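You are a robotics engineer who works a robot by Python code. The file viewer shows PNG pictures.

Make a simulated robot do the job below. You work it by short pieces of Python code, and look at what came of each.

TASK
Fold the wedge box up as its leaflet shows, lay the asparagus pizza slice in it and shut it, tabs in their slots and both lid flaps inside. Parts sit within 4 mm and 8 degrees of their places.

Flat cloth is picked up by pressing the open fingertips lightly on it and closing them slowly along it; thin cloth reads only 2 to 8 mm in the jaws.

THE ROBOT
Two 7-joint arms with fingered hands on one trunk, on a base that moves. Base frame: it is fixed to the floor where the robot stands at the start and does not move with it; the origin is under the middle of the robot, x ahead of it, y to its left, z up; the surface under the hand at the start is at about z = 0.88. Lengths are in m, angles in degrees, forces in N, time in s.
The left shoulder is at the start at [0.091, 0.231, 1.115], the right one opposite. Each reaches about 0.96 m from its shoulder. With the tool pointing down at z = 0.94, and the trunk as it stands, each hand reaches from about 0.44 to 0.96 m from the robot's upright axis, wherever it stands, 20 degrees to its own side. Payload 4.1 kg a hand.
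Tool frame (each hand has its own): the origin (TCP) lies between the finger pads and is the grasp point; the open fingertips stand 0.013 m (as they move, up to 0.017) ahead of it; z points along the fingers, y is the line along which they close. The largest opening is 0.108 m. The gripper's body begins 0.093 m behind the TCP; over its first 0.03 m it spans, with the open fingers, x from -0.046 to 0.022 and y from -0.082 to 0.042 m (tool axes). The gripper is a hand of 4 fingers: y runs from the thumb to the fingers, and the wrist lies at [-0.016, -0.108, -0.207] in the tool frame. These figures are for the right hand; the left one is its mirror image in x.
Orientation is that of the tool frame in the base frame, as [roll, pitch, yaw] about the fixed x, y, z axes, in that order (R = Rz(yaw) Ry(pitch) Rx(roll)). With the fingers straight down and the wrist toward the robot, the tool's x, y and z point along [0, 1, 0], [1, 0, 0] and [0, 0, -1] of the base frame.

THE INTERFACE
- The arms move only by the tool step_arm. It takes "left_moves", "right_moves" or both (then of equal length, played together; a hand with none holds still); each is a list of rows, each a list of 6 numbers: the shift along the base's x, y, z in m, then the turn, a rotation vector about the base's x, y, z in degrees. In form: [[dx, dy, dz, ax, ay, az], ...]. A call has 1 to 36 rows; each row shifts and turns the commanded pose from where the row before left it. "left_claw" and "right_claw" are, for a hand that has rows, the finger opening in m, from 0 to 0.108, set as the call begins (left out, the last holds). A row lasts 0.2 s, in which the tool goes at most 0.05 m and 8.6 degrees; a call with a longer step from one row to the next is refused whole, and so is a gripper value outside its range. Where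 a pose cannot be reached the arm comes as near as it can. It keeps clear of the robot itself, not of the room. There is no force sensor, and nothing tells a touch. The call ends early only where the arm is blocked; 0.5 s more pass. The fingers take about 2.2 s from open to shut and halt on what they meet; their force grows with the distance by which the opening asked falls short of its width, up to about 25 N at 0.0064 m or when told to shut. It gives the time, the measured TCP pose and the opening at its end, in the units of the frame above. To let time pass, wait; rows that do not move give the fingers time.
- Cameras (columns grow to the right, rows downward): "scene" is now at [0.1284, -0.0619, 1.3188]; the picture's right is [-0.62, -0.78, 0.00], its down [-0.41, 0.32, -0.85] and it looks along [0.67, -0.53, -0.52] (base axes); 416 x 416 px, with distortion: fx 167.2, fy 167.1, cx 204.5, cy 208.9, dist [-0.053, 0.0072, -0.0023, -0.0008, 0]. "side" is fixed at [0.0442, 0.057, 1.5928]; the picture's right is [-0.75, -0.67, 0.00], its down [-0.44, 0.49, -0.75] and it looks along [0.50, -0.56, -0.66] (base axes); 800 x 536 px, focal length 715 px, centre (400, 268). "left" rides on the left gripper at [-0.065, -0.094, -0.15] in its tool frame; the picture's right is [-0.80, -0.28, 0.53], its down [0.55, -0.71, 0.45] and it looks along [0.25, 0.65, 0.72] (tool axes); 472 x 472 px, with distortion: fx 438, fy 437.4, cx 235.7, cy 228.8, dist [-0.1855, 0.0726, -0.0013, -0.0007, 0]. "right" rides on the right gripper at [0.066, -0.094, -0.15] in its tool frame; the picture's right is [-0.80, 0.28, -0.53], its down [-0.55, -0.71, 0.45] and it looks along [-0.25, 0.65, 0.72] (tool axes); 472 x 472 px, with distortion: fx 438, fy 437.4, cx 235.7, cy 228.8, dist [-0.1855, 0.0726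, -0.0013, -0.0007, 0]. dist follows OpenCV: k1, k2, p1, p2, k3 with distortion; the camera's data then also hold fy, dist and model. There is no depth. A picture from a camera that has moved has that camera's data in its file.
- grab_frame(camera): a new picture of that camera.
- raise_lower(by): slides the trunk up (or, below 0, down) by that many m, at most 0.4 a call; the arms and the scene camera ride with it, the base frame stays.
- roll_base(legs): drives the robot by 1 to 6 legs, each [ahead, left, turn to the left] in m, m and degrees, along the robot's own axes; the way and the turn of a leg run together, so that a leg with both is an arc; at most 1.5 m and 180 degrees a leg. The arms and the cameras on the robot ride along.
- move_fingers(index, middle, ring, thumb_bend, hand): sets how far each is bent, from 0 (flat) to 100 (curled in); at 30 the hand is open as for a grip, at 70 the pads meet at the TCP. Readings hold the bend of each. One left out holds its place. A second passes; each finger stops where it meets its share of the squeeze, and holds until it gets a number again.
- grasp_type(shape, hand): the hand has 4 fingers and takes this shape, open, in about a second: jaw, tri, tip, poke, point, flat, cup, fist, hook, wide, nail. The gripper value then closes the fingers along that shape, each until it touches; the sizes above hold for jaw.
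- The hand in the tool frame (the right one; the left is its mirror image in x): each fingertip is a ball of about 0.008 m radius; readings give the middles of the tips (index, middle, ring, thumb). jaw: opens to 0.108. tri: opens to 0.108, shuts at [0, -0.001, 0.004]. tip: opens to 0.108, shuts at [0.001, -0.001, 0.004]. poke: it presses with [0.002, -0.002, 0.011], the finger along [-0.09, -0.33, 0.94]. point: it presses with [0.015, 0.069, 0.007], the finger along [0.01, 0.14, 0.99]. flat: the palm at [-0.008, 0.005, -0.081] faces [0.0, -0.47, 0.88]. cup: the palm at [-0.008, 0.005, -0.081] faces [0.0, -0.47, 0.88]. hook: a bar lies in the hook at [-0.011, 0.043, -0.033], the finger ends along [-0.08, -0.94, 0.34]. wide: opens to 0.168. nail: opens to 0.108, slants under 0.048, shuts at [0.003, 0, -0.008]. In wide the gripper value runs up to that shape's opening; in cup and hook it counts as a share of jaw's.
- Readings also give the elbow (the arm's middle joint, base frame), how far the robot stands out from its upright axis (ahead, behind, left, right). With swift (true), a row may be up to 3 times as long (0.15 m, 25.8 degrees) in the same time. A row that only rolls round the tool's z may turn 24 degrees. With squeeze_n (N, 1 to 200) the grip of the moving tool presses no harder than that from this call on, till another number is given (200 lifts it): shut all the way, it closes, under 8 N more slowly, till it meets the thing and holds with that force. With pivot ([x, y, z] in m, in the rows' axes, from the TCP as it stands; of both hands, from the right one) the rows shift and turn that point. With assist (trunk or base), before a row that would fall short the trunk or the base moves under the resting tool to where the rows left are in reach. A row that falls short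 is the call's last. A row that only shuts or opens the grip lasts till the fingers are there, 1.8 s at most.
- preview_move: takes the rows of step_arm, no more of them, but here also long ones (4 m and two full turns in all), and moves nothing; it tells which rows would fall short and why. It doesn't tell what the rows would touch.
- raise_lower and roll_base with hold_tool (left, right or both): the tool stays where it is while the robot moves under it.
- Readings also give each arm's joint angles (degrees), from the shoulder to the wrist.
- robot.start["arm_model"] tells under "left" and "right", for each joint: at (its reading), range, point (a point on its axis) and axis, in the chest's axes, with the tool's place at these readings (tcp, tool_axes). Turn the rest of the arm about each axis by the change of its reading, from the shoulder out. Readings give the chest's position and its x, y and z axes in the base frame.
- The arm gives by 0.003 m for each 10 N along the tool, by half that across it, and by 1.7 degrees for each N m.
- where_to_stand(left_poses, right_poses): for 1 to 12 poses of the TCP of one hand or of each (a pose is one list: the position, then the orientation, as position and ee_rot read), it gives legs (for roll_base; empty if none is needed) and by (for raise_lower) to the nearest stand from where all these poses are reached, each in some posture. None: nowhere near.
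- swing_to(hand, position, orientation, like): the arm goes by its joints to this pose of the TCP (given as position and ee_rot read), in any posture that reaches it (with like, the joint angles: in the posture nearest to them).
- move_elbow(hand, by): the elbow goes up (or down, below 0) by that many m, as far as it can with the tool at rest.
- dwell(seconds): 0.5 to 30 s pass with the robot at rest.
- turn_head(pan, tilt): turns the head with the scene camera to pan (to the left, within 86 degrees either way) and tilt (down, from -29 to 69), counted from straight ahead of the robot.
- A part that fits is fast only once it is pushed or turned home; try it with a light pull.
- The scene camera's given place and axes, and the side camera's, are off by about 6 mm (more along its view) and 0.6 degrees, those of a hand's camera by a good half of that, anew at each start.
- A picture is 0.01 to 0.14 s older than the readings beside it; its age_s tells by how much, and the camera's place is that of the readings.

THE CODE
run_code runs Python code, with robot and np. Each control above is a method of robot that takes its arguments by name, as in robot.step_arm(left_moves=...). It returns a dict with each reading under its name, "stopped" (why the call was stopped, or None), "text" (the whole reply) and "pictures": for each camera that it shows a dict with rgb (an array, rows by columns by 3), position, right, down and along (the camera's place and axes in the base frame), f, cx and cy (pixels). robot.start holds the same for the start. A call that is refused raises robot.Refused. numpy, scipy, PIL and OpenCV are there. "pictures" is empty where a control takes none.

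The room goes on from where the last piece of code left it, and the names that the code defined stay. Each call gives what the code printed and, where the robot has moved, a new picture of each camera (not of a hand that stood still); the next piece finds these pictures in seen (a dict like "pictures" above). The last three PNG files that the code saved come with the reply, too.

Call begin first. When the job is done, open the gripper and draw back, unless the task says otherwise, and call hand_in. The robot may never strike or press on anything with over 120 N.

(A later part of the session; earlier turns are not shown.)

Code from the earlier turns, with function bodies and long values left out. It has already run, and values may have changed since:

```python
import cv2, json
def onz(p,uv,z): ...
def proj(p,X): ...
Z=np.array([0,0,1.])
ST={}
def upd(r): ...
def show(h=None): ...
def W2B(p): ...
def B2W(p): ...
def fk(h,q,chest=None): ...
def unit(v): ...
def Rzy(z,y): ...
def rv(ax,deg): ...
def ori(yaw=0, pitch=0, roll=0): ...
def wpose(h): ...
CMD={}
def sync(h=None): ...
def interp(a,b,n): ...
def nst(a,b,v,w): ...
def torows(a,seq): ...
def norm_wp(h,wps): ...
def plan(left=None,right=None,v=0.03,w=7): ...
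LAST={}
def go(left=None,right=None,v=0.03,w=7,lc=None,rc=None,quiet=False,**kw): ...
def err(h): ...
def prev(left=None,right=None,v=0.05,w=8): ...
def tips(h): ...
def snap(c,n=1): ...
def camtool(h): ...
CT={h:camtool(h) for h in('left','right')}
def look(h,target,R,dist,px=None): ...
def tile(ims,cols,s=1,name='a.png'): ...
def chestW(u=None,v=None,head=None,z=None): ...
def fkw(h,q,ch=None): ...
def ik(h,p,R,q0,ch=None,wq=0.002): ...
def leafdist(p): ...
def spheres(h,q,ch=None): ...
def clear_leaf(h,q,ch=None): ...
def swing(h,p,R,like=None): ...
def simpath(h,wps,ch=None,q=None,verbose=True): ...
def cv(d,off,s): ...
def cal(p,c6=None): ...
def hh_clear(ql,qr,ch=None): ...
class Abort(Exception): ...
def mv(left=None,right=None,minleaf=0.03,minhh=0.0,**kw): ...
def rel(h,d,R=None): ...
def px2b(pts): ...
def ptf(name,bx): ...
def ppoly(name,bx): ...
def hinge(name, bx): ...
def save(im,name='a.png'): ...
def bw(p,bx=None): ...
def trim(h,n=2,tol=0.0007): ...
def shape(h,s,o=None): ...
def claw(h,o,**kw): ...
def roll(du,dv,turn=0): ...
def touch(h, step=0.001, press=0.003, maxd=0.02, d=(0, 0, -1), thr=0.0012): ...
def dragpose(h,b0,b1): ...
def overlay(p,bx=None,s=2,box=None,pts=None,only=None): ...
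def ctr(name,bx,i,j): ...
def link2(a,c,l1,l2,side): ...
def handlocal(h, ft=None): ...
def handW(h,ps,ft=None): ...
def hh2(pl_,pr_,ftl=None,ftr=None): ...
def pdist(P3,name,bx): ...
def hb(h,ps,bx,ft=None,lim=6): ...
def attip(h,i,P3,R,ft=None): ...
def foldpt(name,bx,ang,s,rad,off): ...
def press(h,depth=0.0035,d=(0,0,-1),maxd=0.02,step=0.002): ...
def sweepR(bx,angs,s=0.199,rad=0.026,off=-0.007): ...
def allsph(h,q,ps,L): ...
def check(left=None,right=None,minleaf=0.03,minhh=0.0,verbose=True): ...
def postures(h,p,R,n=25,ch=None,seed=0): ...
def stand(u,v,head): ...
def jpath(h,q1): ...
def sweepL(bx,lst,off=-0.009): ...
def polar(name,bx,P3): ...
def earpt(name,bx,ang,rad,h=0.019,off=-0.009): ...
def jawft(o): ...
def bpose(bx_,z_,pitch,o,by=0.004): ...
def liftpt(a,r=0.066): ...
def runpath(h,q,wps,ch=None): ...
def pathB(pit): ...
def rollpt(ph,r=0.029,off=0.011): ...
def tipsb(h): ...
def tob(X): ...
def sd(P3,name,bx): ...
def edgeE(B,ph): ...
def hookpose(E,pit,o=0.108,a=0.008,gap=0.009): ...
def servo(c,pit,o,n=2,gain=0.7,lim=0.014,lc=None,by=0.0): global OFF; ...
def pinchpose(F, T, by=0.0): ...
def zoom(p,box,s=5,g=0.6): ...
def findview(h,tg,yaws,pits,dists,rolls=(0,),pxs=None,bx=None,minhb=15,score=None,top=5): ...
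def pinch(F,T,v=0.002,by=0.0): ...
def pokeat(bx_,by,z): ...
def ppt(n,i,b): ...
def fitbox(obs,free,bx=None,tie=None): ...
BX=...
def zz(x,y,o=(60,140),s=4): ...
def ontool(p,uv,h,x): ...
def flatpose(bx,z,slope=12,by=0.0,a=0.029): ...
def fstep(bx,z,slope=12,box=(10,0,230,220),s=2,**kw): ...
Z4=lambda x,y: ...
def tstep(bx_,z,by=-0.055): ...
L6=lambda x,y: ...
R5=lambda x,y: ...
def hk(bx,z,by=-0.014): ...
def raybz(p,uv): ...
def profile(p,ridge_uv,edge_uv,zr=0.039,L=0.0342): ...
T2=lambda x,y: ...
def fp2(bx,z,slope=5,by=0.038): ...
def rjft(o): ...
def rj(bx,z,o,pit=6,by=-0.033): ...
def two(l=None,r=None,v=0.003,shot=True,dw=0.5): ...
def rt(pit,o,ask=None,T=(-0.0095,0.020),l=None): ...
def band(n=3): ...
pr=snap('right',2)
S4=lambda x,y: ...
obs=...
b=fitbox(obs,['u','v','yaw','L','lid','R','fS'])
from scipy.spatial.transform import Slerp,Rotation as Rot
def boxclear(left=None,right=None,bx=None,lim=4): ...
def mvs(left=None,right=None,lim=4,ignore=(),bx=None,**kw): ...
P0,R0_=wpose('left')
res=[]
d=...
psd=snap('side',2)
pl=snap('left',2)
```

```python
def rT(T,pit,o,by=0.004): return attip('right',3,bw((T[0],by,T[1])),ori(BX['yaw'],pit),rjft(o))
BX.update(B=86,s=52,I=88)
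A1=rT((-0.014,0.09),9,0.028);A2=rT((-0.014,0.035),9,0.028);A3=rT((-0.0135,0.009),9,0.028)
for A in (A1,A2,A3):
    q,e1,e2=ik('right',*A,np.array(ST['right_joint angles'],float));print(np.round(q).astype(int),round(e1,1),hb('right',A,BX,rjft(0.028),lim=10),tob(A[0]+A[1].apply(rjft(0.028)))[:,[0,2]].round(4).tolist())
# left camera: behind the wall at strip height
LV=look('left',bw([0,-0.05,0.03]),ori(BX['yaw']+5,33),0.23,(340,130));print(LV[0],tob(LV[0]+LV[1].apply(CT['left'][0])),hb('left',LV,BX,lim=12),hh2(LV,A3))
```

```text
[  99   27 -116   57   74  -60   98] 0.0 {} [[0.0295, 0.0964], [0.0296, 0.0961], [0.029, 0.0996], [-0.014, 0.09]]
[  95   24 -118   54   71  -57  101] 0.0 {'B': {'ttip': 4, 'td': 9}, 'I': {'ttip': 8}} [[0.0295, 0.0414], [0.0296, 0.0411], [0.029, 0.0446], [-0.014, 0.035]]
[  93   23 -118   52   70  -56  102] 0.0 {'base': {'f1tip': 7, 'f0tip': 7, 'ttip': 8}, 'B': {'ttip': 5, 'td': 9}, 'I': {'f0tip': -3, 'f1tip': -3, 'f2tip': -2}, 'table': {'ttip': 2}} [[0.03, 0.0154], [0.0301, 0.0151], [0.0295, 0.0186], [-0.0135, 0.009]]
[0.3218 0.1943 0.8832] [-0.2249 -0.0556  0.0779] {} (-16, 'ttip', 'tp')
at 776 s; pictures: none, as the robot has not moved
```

```python
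mvs(left=(np.array([0.07,0.27,0.93]),ori(-15,30)))
claw('right',0.028);LAST['ro']=0.028
mvs(right=[(A1[0]+[-0.02,-0.03,0.03],A1[1]),A1,A2],lim=2);trim('right')
go(right=A3,v=0.004,quiet=True);upd(robot.dwell(seconds=0.5));print(tipsb('right').round(4))
def rp(T,pit,o,ask,by=0.004):
    go(right=rT(T,pit,o,by),rc=ask,v=0.002,w=1.5,quiet=True);upd(robot.dwell(seconds=0.7))
    print('pit',pit,tipsb('right')[[0,1,2,3]][:,[0,2]].round(4).tolist(),'o',ST['right_opening'],'lag',((wpose('right')[0]-CMD['right'][0])*1000).round(1))
rp((-0.0105,0.009),10,0.020,0.020);rp((-0.010,0.009),11,0.0145,0.014);rp((-0.010,0.009),13,0.010,0.008);rp((-0.010,0.009),14,0.0075,0.003)
pl=snap('left',3);save(overlay(pl,None,2),'d.png')
```

```text
left at [0.0663 0.2717 0.9319] err mm [-3.7  1.7  1.9] deg [0.  0.1 0.2] bend [0.0, 0.0, 0.0, 30.0] elb [-0.2   0.6   1.26] q [  96   50 -125  123  -16  -56  131]
right at [0.3885 0.1485 0.9207] err mm [ 0.3  0.5 -0.7] deg [-0.3  0.  -0.1] bend [59.0, 60.0, 60.0, 61.0] elb [-0.   -0.02  1.21] q [  94   25 -116   55   69  -59  102]
[[ 0.0283  0.0136  0.0158]
 [ 0.0284 -0.0053  0.0157]
 [ 0.0284 -0.0228  0.0204]
 [-0.0158  0.0034  0.0112]]
pit 10 [[0.0218, 0.0154], [0.0236, 0.0158], [0.0193, 0.0187], [-0.0067, 0.0124]] o 0.018 lag [-0.4 -0.4  0.9]
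pit 11 [[0.0165, 0.0139], [0.0168, 0.0144], [0.0135, 0.0179], [-0.0091, 0.0107]] o 0.0114 lag [-1.2  0.6  0.4]
pit 13 [[0.0145, 0.014], [0.0159, 0.0139], [0.013, 0.0177], [-0.0065, 0.0108]] o 0.0105 lag [ 1.2  0.2 -0.3]
pit 14 [[0.0091, 0.0142], [0.01, 0.0154], [0.0083, 0.0191], [-0.0069, 0.012]] o 0.0075 lag [-0.8  0.1  0.7]
at 791 s; pictures: scene, right, left, side, d.png
```

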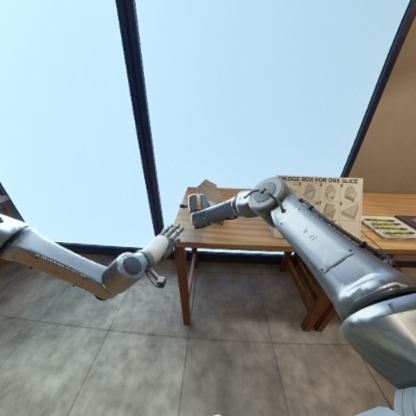

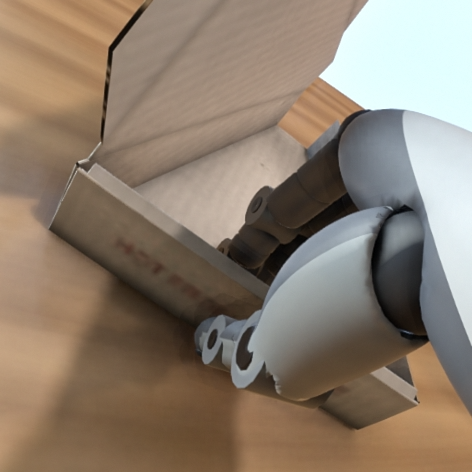

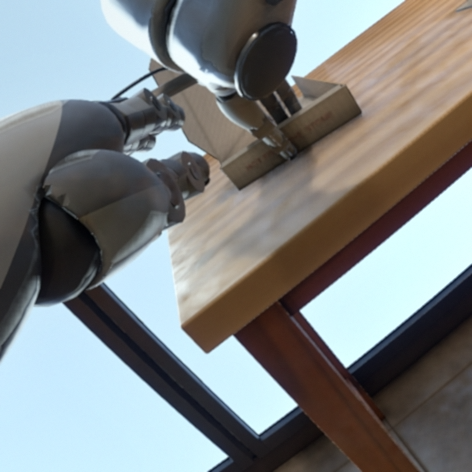

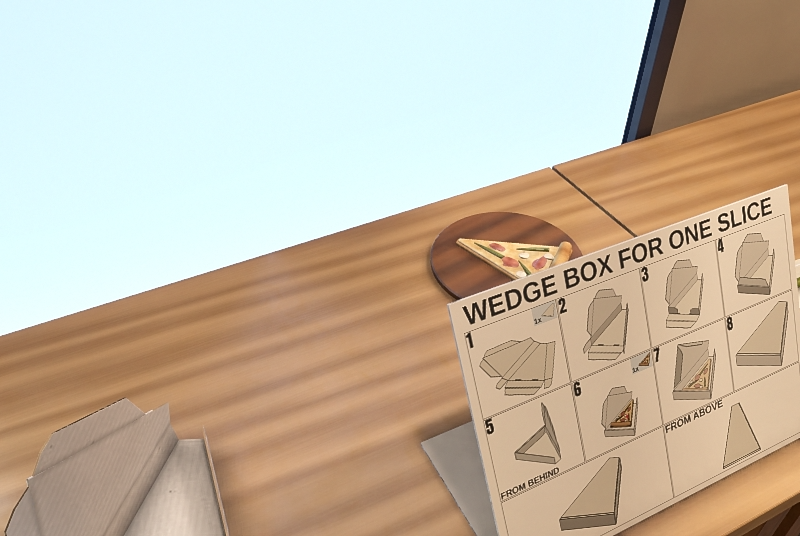

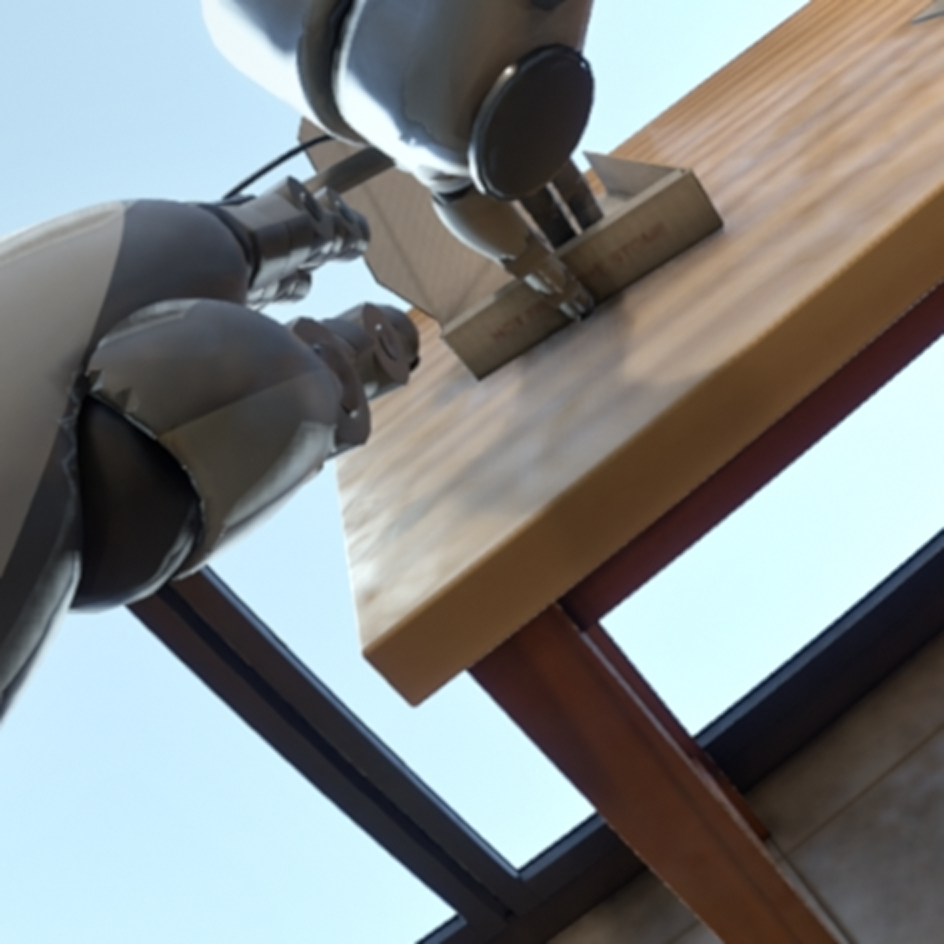

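```python
pr=snap('right',5)
tile([zoom(pr,(35,125,155,245),6,0.6),zoom(pr,(340,330,440,440),6,0.6)],2,1,'c.png')
```

```text
at 791 s; pictures: c.png
```

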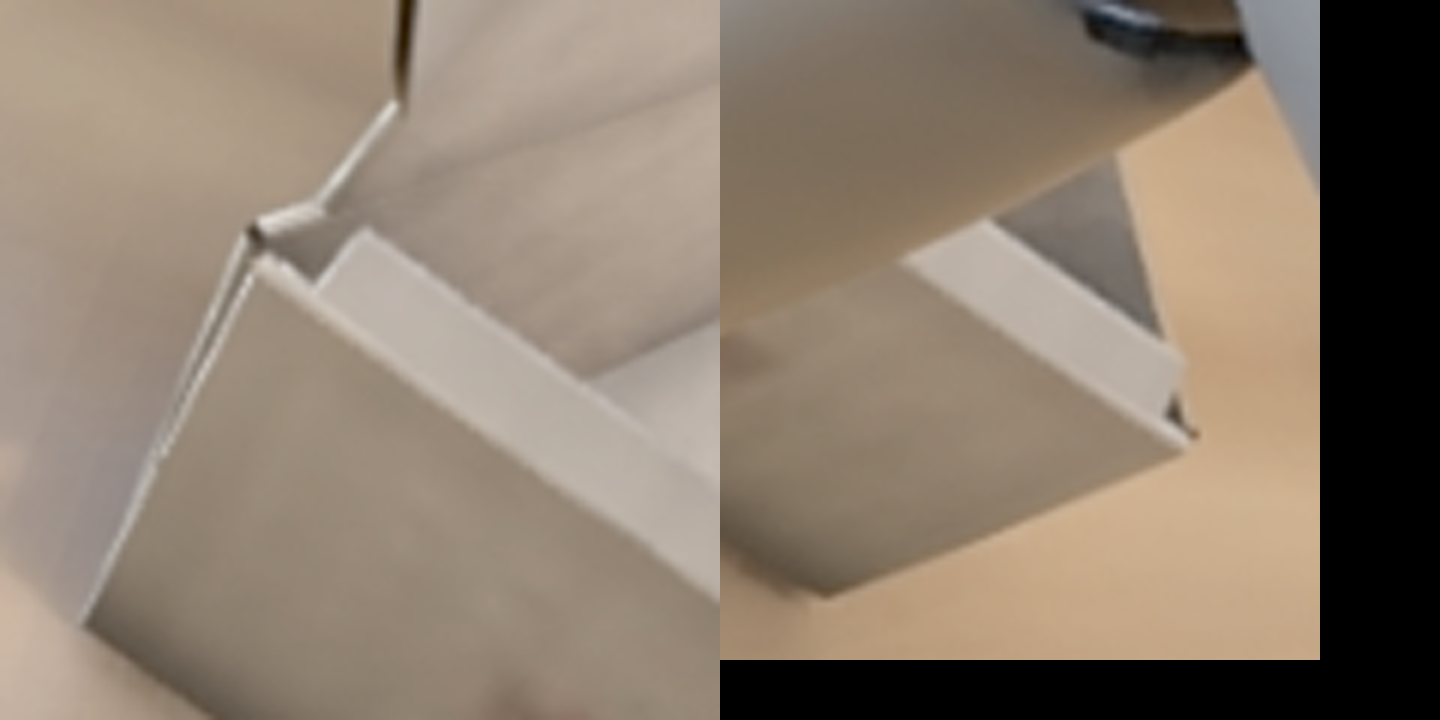

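```python
A6=lambda x,y:zz(x,y,(35,125),6);B6=lambda x,y:zz(x,y,(340,330),6)
obs=[(pr,'B','o3',A6(258,262)),(pr,'B','o0',A6(85,625)),(pr,'B','o2',B6(468,453)),(pr,'B','o1',B6(108,600))]
b=fitbox(obs,['u','v','z','yaw','B','rx'],dict(BX,B=88))
def onplane(p,uv,b,by):
    c=cal(p);R,t=ptf('base',b);X=np.array(onz(c,uv,0.8)).reshape(3);o=(c['position']-t)@R;d=(X-c['position'])@R;return o+d*(by-o[1])/d[1]
R_,t_=ptf('base',b);print('cam',(cal(pr)['position']-t_)@R_)
for by in (-0.0815,-0.082,-0.0825):
    a=onplane(pr,B6(445,417),b,by);c=onplane(pr,B6(466,358),b,by);print(by,a.round(4),c.round(4),(c-a).round(4),np.degrees(np.arctan2((c-a)[0],(c-a)[2])))
print(onplane(pr,B6(468,453),b,-0.0862))
```

```text
{'u': 0.3805, 'v': 0.145, 'z': 0.8809, 'yaw': -24.7571, 'B': 86.7989, 'rx': -0.4847} res [ 0.2  0.6 -0.4 -0.7 -0.3 -0.2  0.5  0.3]
cam [-0.1264  0.0577  0.1383]
-0.0815 [-0.0041 -0.0815  0.0381] [-0.0001 -0.0815  0.0405] [0.0041 0.     0.0025] 58.88681797453126
-0.082 [-0.0037 -0.082   0.0377] [ 0.0004 -0.082   0.0402] [0.0041 0.     0.0025] 58.88681797453124
-0.0825 [-0.0032 -0.0825  0.0373] [ 0.0009 -0.0825  0.0398] [0.0041 0.     0.0025] 58.88681797453144
[-0.004  -0.0862  0.0364]
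at 791 s; pictures: none, as the robot has not moved
```

```python
BX.update(u=0.3805,v=0.145,yaw=-24.7,s=62,I=118,B=90,L=88,lid=-3)
Rrel=wpose('right');sync('right')
def carry(u,v,z,yaw):
    Rz=rv(Z,yaw-GB['yaw']);return (np.array([u,v,z])+Rz.apply(GP[0]-np.array([GB['u'],GB['v'],GB['z']])),Rz*GP[1])
GB=dict(BX);GP=(CMD['right'][0].copy(),CMD['right'][1])
shape('left','fist')
mv(right=[carry(0.3805,0.145,0.895,-24.7),carry(0.36,0.14,0.94,-20),carry(0.27,0.11,1.03,-12)],v=0.012,w=3)
BH=dict(BX,u=0.27,v=0.11,z=1.03,yaw=-12)
tg=bw([0.005,0.0,-0.002],BH)
VL=findview('left',tg,range(-35,11,10),range(50,91,10),(0.14,0.16,0.18),rolls=(-15,0,15),pxs=[(345,150),(320,80),(380,200)],bx=BH,minhb=12,score=lambda c:-np.linalg.norm(c-tg-[-0.08,0,-0.11]),top=6)
pr=snap('right',2);save(overlay(pr,BH,2),'c.png')
```

```text
right at [0.2692 0.1155 1.0452] err mm [-0.1  1.5 -1.1] deg [ 0.3 -0.   0.3] bend [70.0, 70.0, 70.0, 68.0] elb [-0.04 -0.16  1.35] q [ 112   50 -118  104   54  -63  115]
(np.float64(-0.049094260470444205), 5, 90, 15, 0.18, (320, 80), array([-0.1711, -0.1449,  0.0084]))
(np.float64(-0.05959676422976772), 5, 80, 15, 0.18, (320, 80), array([-0.1908, -0.1561,  0.0299]))
(np.float64(-0.06802696036320532), 5, 90, 0, 0.18, (380, 200), array([-0.2131, -0.1425,  0.0455]))
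(np.float64(-0.07834564233202178), 5, 70, 15, 0.18, (320, 80), array([-0.2069, -0.1653,  0.0551]))
(np.float64(-0.09003387728887131), 5, 80, 0, 0.18, (380, 200), array([-0.2267, -0.1503,  0.0726]))
(np.float64(-0.10045128244074507), 5, 60, 15, 0.18, (320, 80), array([-0.2189, -0.1721,  0.0832]))
at 797 s; pictures: scene, right, side, c.png
```

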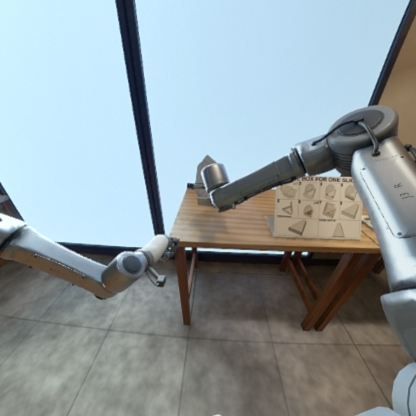

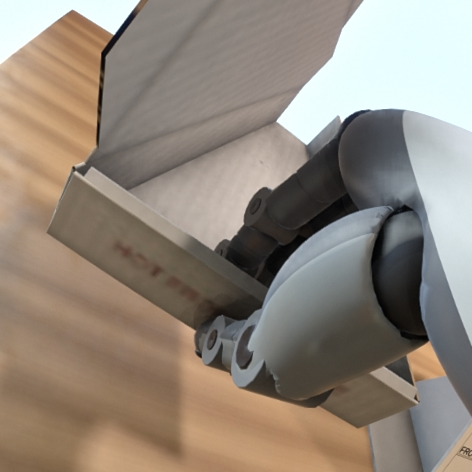

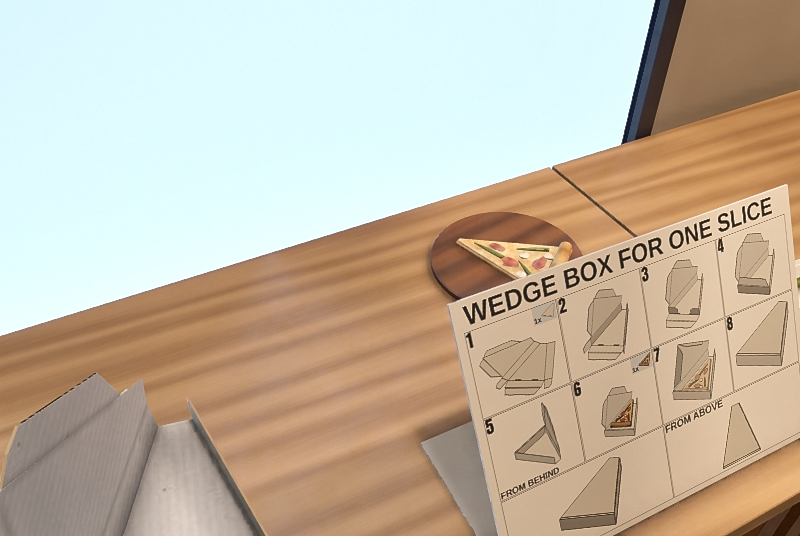

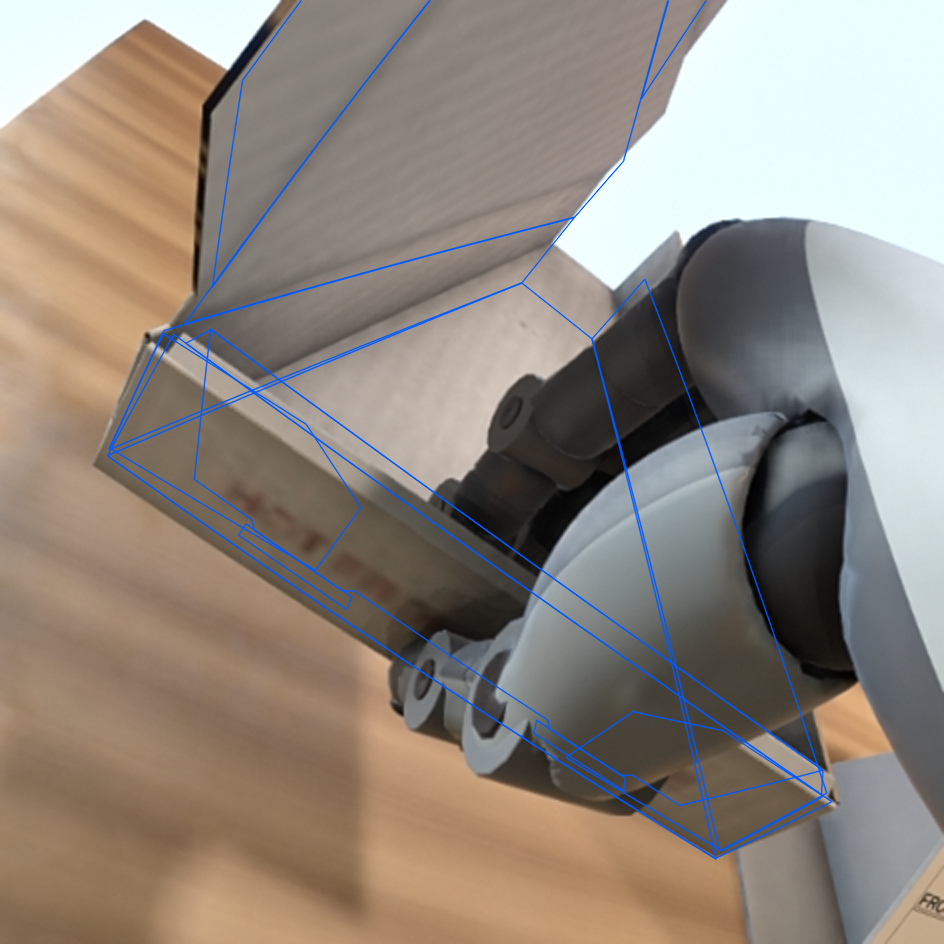

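```python
pr=snap('right',5);psd=snap('side',4)
save(zoom(psd,(0,350,290,536),4,0.8),'c.png')
tile([zoom(pr,(35,125,155,245),5,0.6),zoom(pr,(340,330,440,440),5,0.6),zoom(pr,(255,70,365,170),5,0.6)],2,1,'d.png')
```

```text
at 797 s; pictures: c.png, d.png
```

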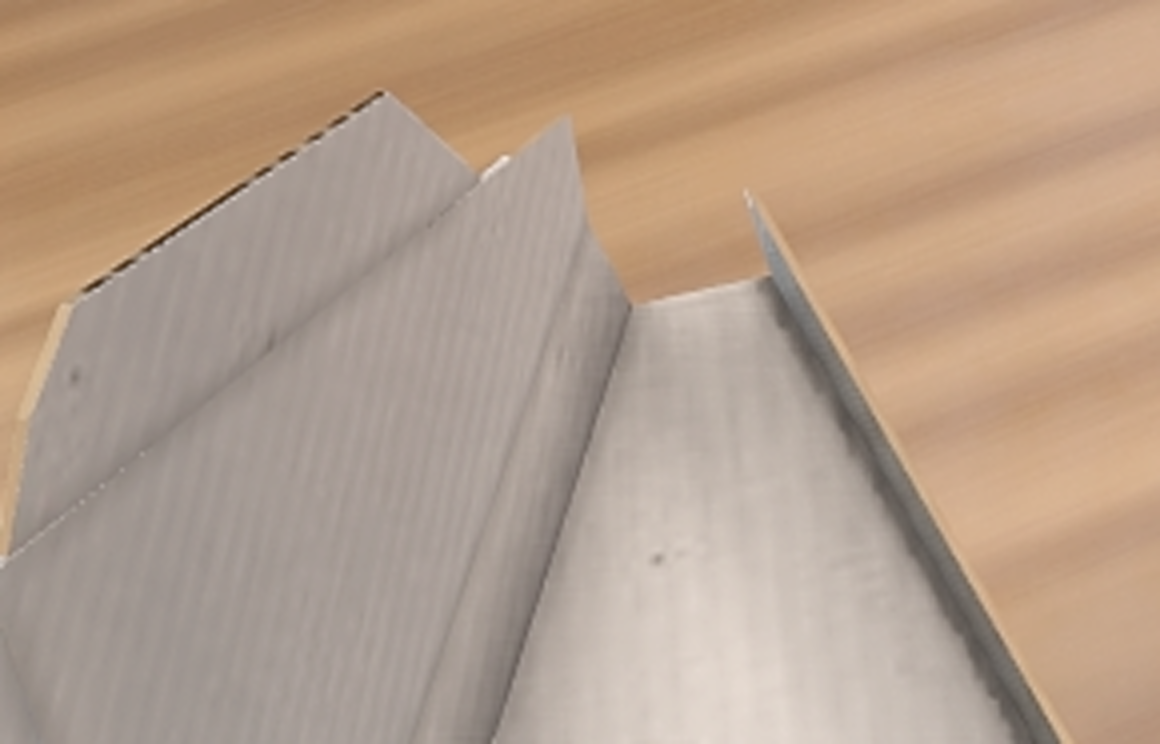

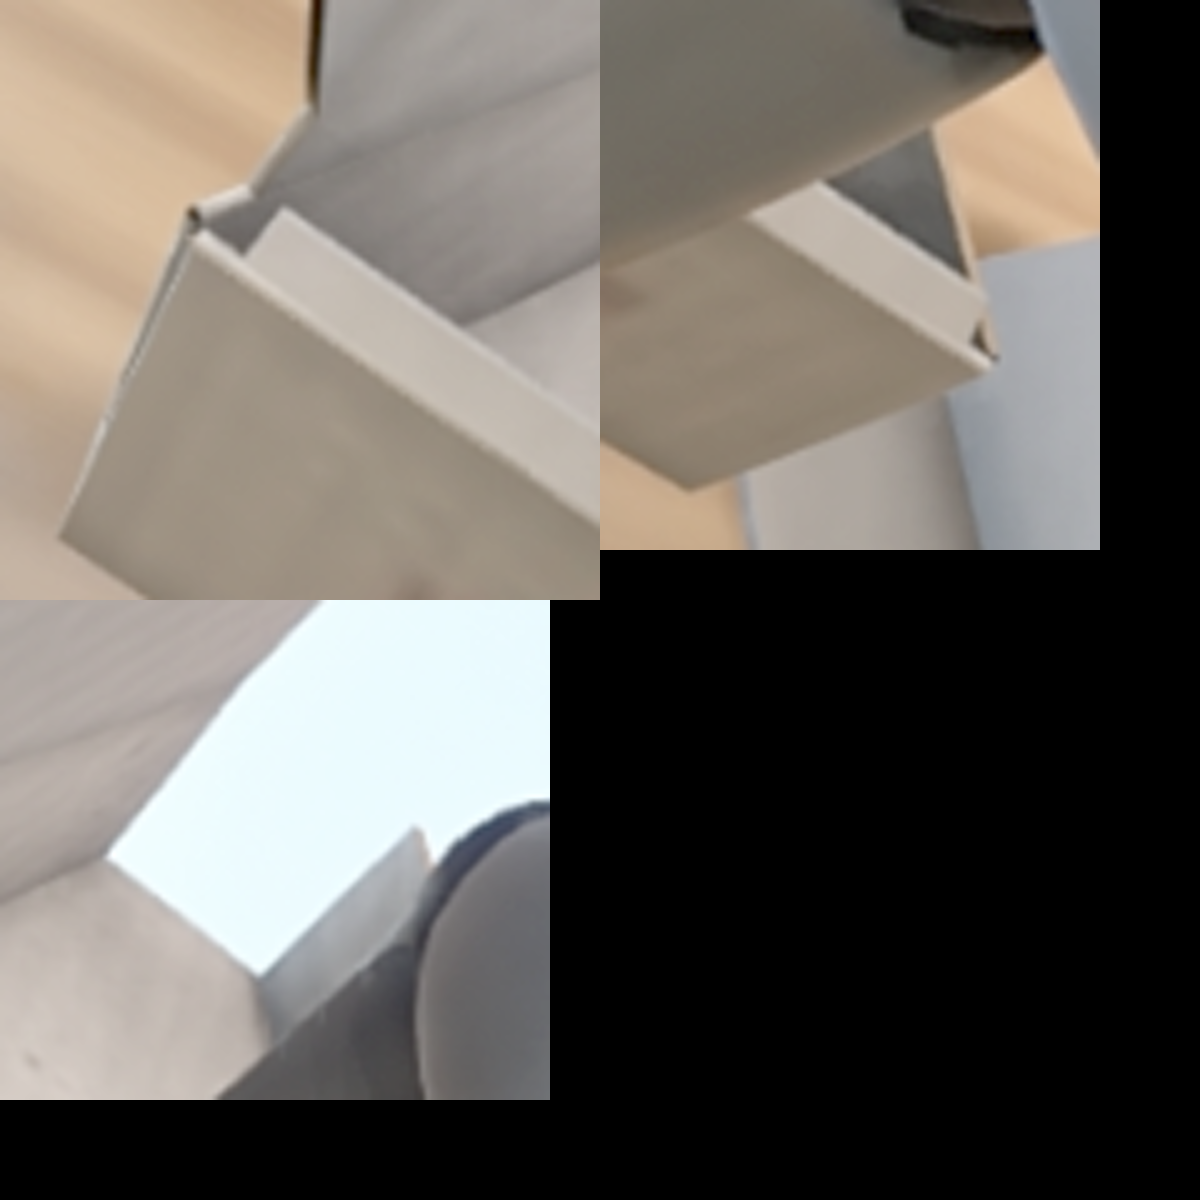

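```python
A5=lambda x,y:zz(x,y,(35,125),5);B5=lambda x,y:zz(x,y,(340,330),5);C5=lambda x,y:zz(x,y,(255,70),5);S4=lambda x,y:zz(x,y,(0,350),4)
obs=[(pr,'B','o3',A5(193,236)),(pr,'B','o0',A5(59,538)),(pr,'L','o2',A5(186,212)),(pr,'B','o2',B5(390,368)),(pr,'B','o1',B5(90,490)),(pr,'R','o2',B5(399,357)),
(pr,'base',3,C5(106,257)),(pr,'base',2,C5(260,376)),(pr,'R',1,C5(415,226)),(pr,'L',1,C5(243,82)),
(psd,'base',3,S4(632,305)),(psd,'base',2,S4(771,274)),(psd,'R',1,S4(745,190)),(psd,'L',1,S4(588,225)),(psd,'lid',1,S4(569,115)),(psd,'fS',1,S4(386,93))]
BH=fitbox(obs,['u','v','z','yaw','rx','ry','B','L','R','lid'],BH)
fitbox(obs[:10],['u','v','z','yaw','rx','ry','B','L','R'],BH);
tg=bw([0.005,0.0,-0.002],BH)
ps=look('left',tg,ori(0,85,12),0.17,(320,80));print(ps[0],ps[0]+ps[1].apply(CT['left'][0])-tg,hb('left',ps,BH,lim=25),hh2(ps,wpose('right')))
print(check(left=[(ps[0]+[-0.06,0.03,0],ps[1]),ps]),boxclear(left=[(ps[0]+[-0.06,0.03,0],ps[1]),ps],bx=BH,lim=15))
```

```text
{'u': 0.2684, 'v': 0.1116, 'z': 1.0319, 'yaw': -11.0145, 'rx': -0.4913, 'ry': -5.9148, 'B': 92.7173, 'L': 91.7258, 'R': 91.5522, 'lid': -3.4846} res [ 0.9 -0.7 -1.5 -1.3 -1.6  2.6  0.9  1.3  1.4  2.1 -1.1 -1.1 -3.4 -2.7  2.5  2.5 -1.2  1.8 -1.4  0.6 -3.9 -0.5  3.1 -2.1  0.9 -1.7 -0.9 -1.2 -0.6
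 -1.7  0.3 -3. ]
{'u': 0.2695, 'v': 0.1113, 'z': 1.0314, 'yaw': -11.0637, 'rx': -0.5136, 'ry': -6.1512, 'B': 91.9417, 'L': 91.0483, 'R': 90.0088} res [ 1.3 -0.1 -0.2 -1.9 -1.2  1.7  0.1  1.2  0.9  0.8 -0.6 -1.9 -2.6 -3.2  3.1  1.9  0.3  1.9 -1.1 -0.2]
[0.2959 0.1983 0.9896] [-0.1175 -0.008  -0.1226] {'base': {'f0m': -4, 'f0d': 2, 'f0p': 10}, 'L': {'f0m': 4, 'f0d': 5, 'f0p': 15}, 'eL': {'f0m': -2, 'f0d': 3, 'f0p': 8}, 'B': {'f0m': -4, 'f0d': 2, 'f0p': 7}, 'I': {'f0m': 4, 'f0d': 9, 'f0p': 12}} (39, 'f0p', 'tm')
check ok leaf 0.275 hh 0.039 ik 0.0 {'left': [80, 7, -120, 50, -26, -88, 143]} 
True {('left', 'base'): (-4, 'f0m', '42/43'), ('left', 'L'): (4, 'f0m', '41/43'), ('left', 'eL'): (-2, 'f0m', '42/43'), ('left', 'B'): (-4, 'f0m', '42/43'), ('left', 'I'): (4, 'f0m', '42/43')}
at 797 s; pictures: scene, side
```

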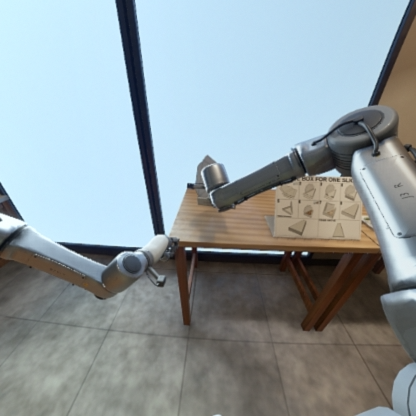

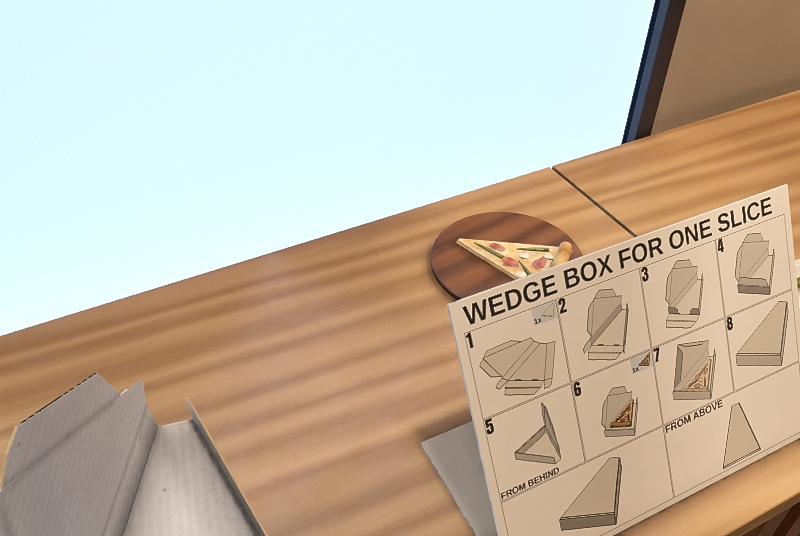

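```python
ps=look('left',tg,ori(3,86,14),0.195,(330,70));print(ps[0],ps[0]+ps[1].apply(CT['left'][0])-tg,hb('left',ps,BH,lim=30),hh2(ps,wpose('right')))
mvs(left=[(ps[0]+[-0.10,0.03,0.0],ps[1]),ps],bx=BH,lim=12)
pl=snap('left',5);save(overlay(pl,None,2),'c.png');save(zoom(pl,(200,0,460,170),4,0.45),'d.png')
```

```text
[0.2714 0.2028 0.9718] [-0.1317 -0.0149 -0.143 ] {'base': {'f0m': 25, 'f0d': 26}, 'L': {'f0m': 28, 'f0d': 29}, 'eL': {'f0m': 27, 'f0d': 28}, 'B': {'f0m': 25, 'f0d': 26}} (51, 'f0p', 'tm')
left at [0.2678 0.2048 0.9736] err mm [-3.6  1.9  1.8] deg [-0.2 -0.   0.4] bend [75.0, 100.0, 100.0, 98.0] elb [-0.14  0.39  1.03] q [  71    8 -102   53  -43  -91  131]
at 800 s; pictures: scene, left, side, c.png, d.png
```

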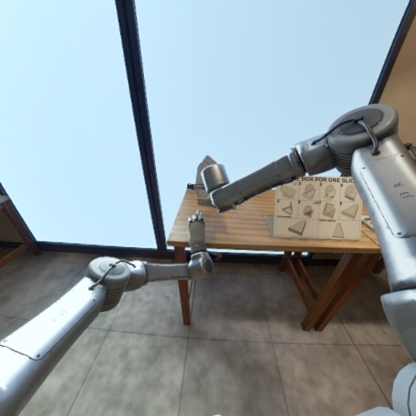

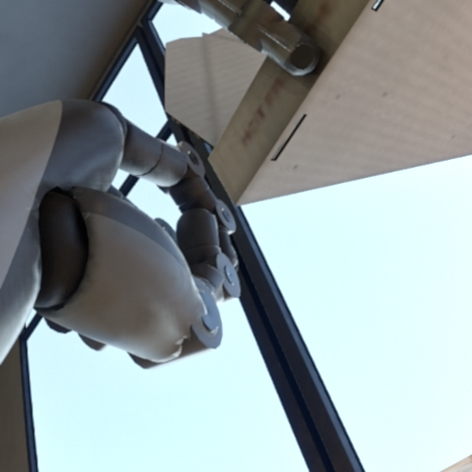

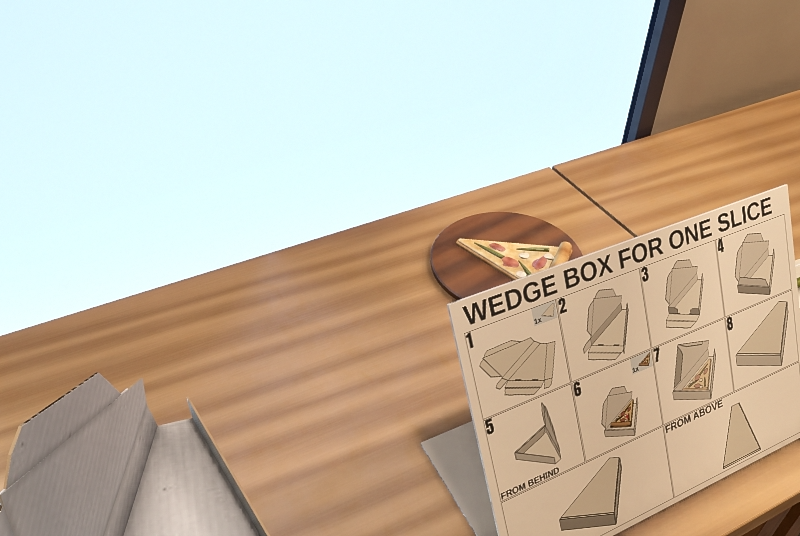

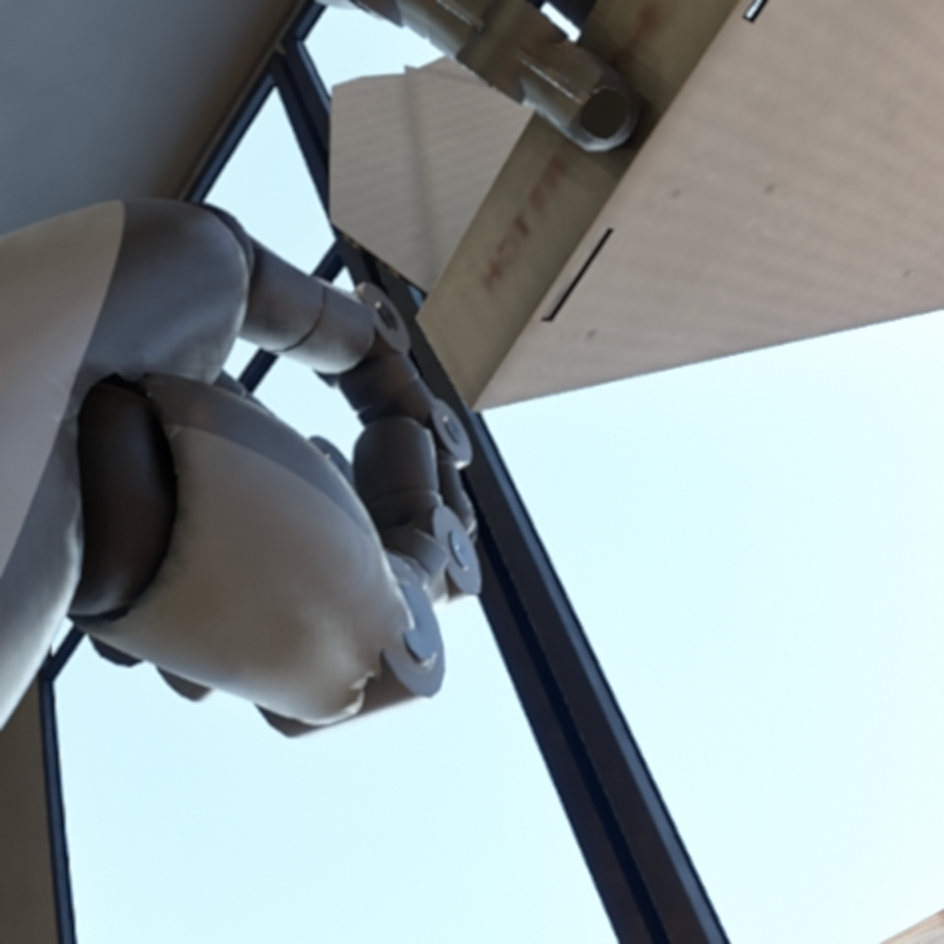

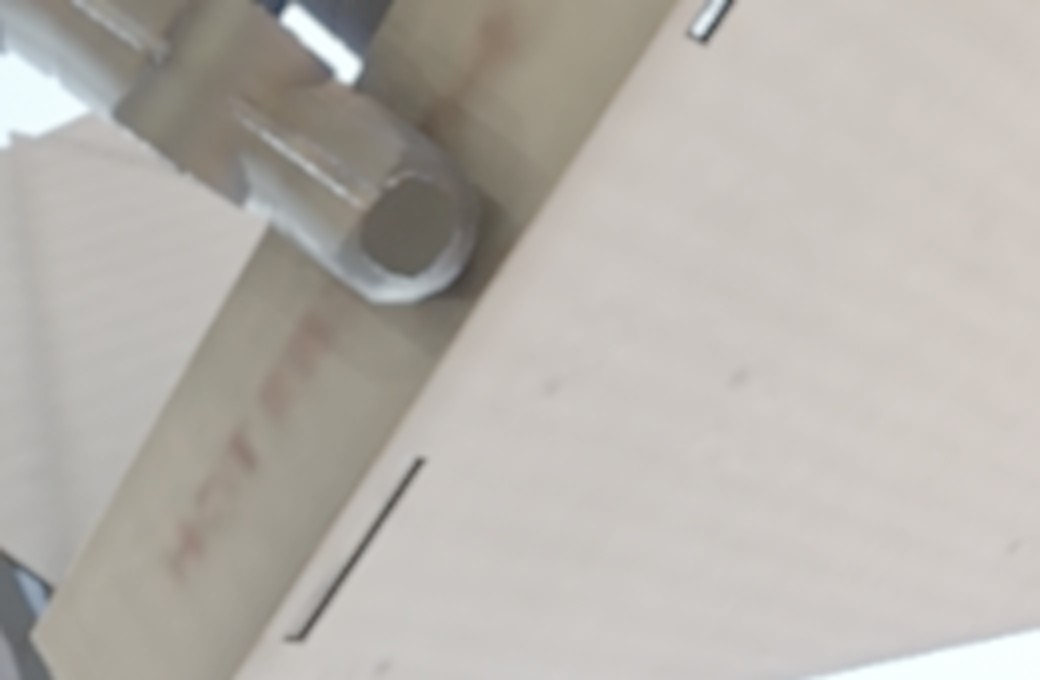

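```python
def rigid(b,Rw,piv,d):
    R,t=ptf('base',b);R2=Rw*Rot.from_matrix(R);t2=piv+Rw.apply(t-piv)+d
    o=dict(b);e=R2.as_euler('xyz',degrees=True);o.update(u=t2[0],v=t2[1],z=t2[2],rx=e[0],ry=e[1],yaw=e[2]);return o
ax=rv(Z,BH['yaw']).apply([0,1,0]);piv=bw([0,0,0],BH)
def tiltpose(a,d,P=None):
    P=P or CMD['right'];Rw=rv(ax,a);return (piv+Rw.apply(P[0]-piv)+np.array(d),Rw*P[1]),rigid(BH,Rw,piv,np.array(d))
GP2=(CMD['right'][0].copy(),CMD['right'][1])
for a in (10,20,30,36):
    P,B2=tiltpose(a,[0,0,0.02],GP2);q,e1,e2=ik('right',*P,np.array(ST['right_joint angles'],float));print(a,np.round(q),round(e1,1),hb('left',wpose('left'),B2,lim=30),ppoly('base',B2)[:,2].min().round(3))
```

```text
10 [ 113.   50. -115.   97.   72.  -61.  100.] 0.0 {} 1.037
20 [ 109.   49. -107.   88.   85.  -64.   87.] 0.0 {} 1.002
30 [105.  46. -98.  77.  95. -71.  74.] 0.0 {} 0.969
36 [102.  44. -93.  68.  99. -77.  67.] 0.0 {} 0.95
at 800 s; pictures: none, as the robot has not moved
```

```python
P,B2=tiltpose(32,[0,0.015,0.008],GP2);print(hb('left',wpose('left'),B2,lim=30))
mv(right=P,v=0.01,w=3)
pl=snap('left',6);save(overlay(pl,None,2),'c.png');save(zoom(pl,(220,0,440,200),5,0.45),'d.png')
```

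```text
{}
right at [0.2764 0.1284 1.0517] err mm [-0.3  0.8 -0.2] deg [ 0.3 -0.1  0. ] bend [70.0, 70.0, 70.0, 68.0] elb [-0.02 -0.12  1.33] q [ 108   43 -106   74  102  -67   72]
at 804 s; pictures: scene, right, side, c.png, d.png
```

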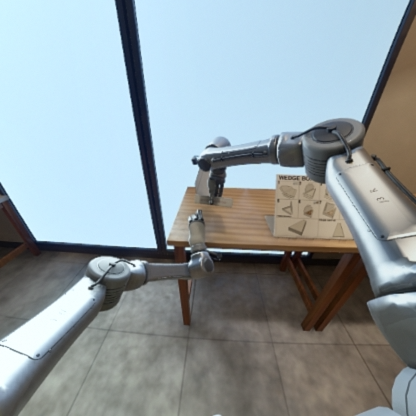

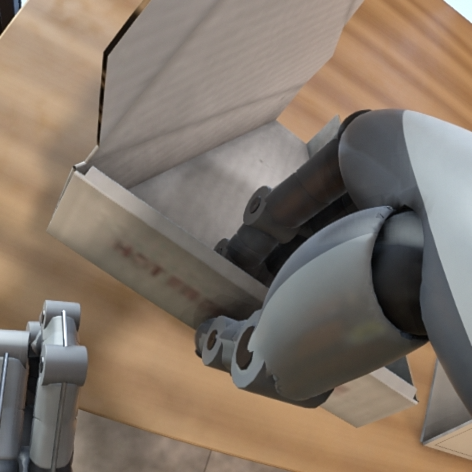

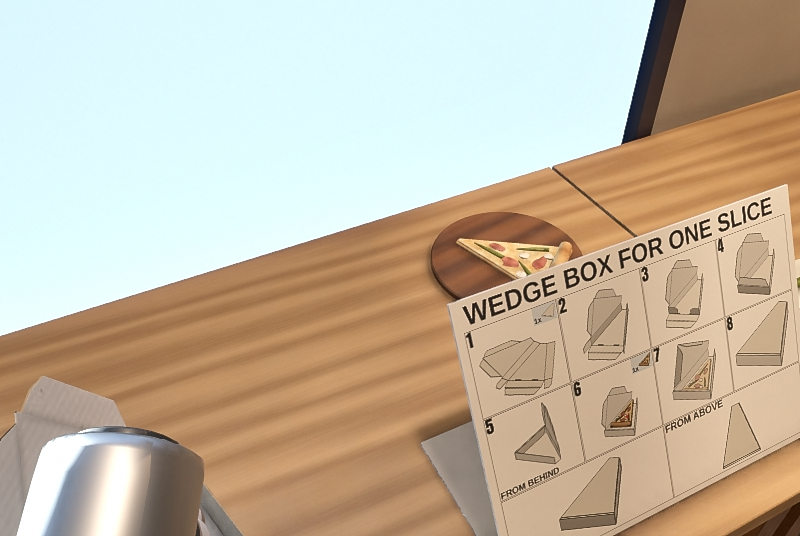

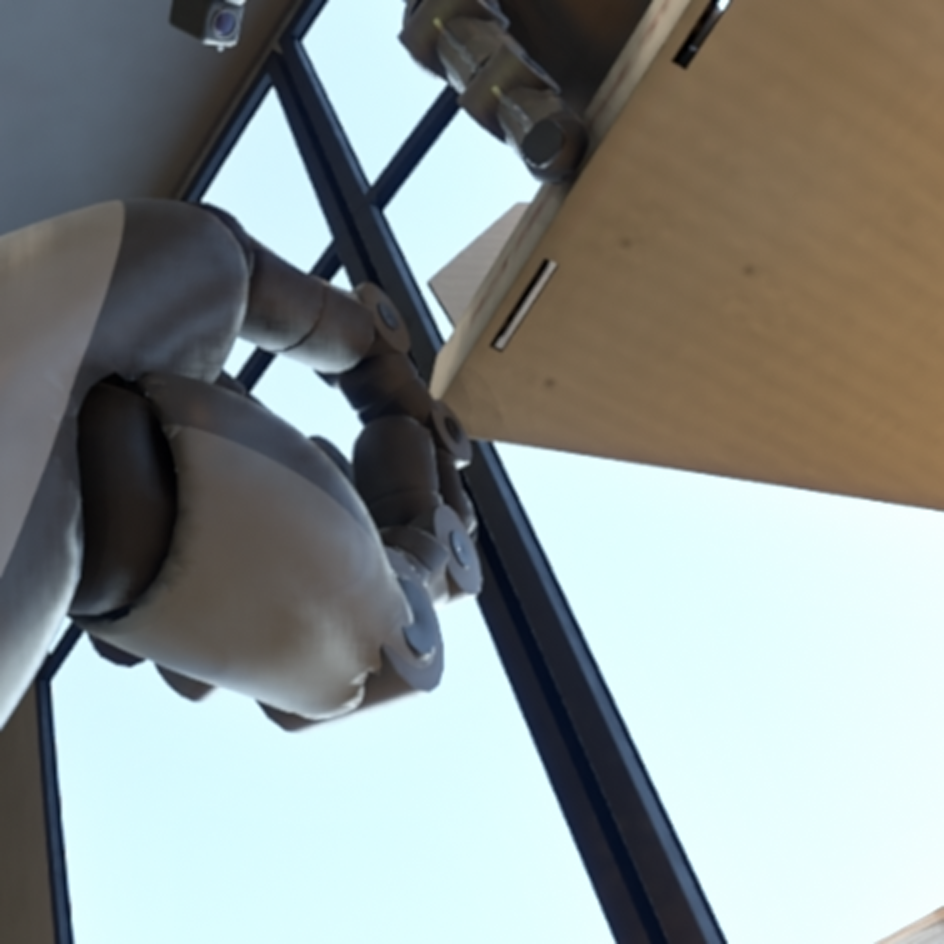

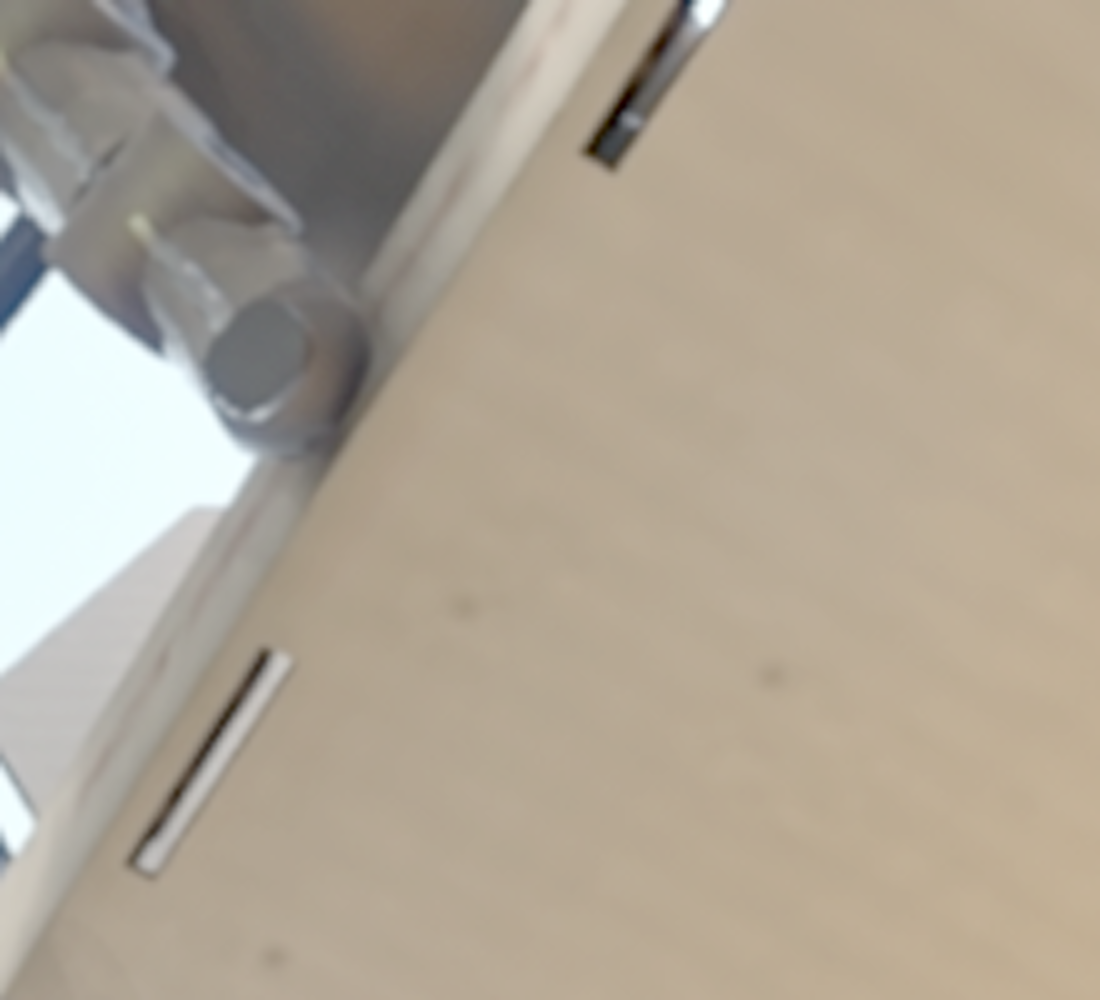

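```python
SL={32:(pl,B2)}
for a in (42,22,12):
    P,B3=tiltpose(a,[0,0.015,0.008],GP2);assert ppoly('base',B3)[:,2].min()>0.91 and not hb('left',wpose('left'),B3,lim=8)
    mv(right=P,v=0.01,w=3,quiet=True);upd(robot.dwell(seconds=0.5));SL[a]=(snap('left',6),B3)
ims=[]
for a in (42,32,22,12):
    p,B3=SL[a];c=cal(p);R,t=ptf('base',B3);o=(c['position']-t)@R
    xs=np.arange(-0.006,0.016,0.0001);ys=np.arange(0.06,0.02,-0.0001);X,Y=np.meshgrid(xs,ys)
    uv=proj(c,np.c_[X.ravel(),Y.ravel(),np.full(X.size,-0.0018)]@R.T+t).reshape(X.shape+(2,)).astype('f4')
    im=cv2.remap(p['rgb'],uv[...,0],uv[...,1],cv2.INTER_CUBIC);ims.append(((im/255.)**0.5*255).astype('u1'))
    print(a,'tan',round((0.005-o[0])/-o[2],3),o.round(3))
tile(ims,4,1.5,'c.png')
```

```text
42 tan 0.062 [-0.007 -0.048 -0.196]
32 tan 0.241 [-0.041 -0.048 -0.192]
22 tan 0.435 [-0.074 -0.048 -0.181]
12 tan 0.659 [-0.104 -0.048 -0.166]
at 810 s; pictures: scene, right, side, c.png
```

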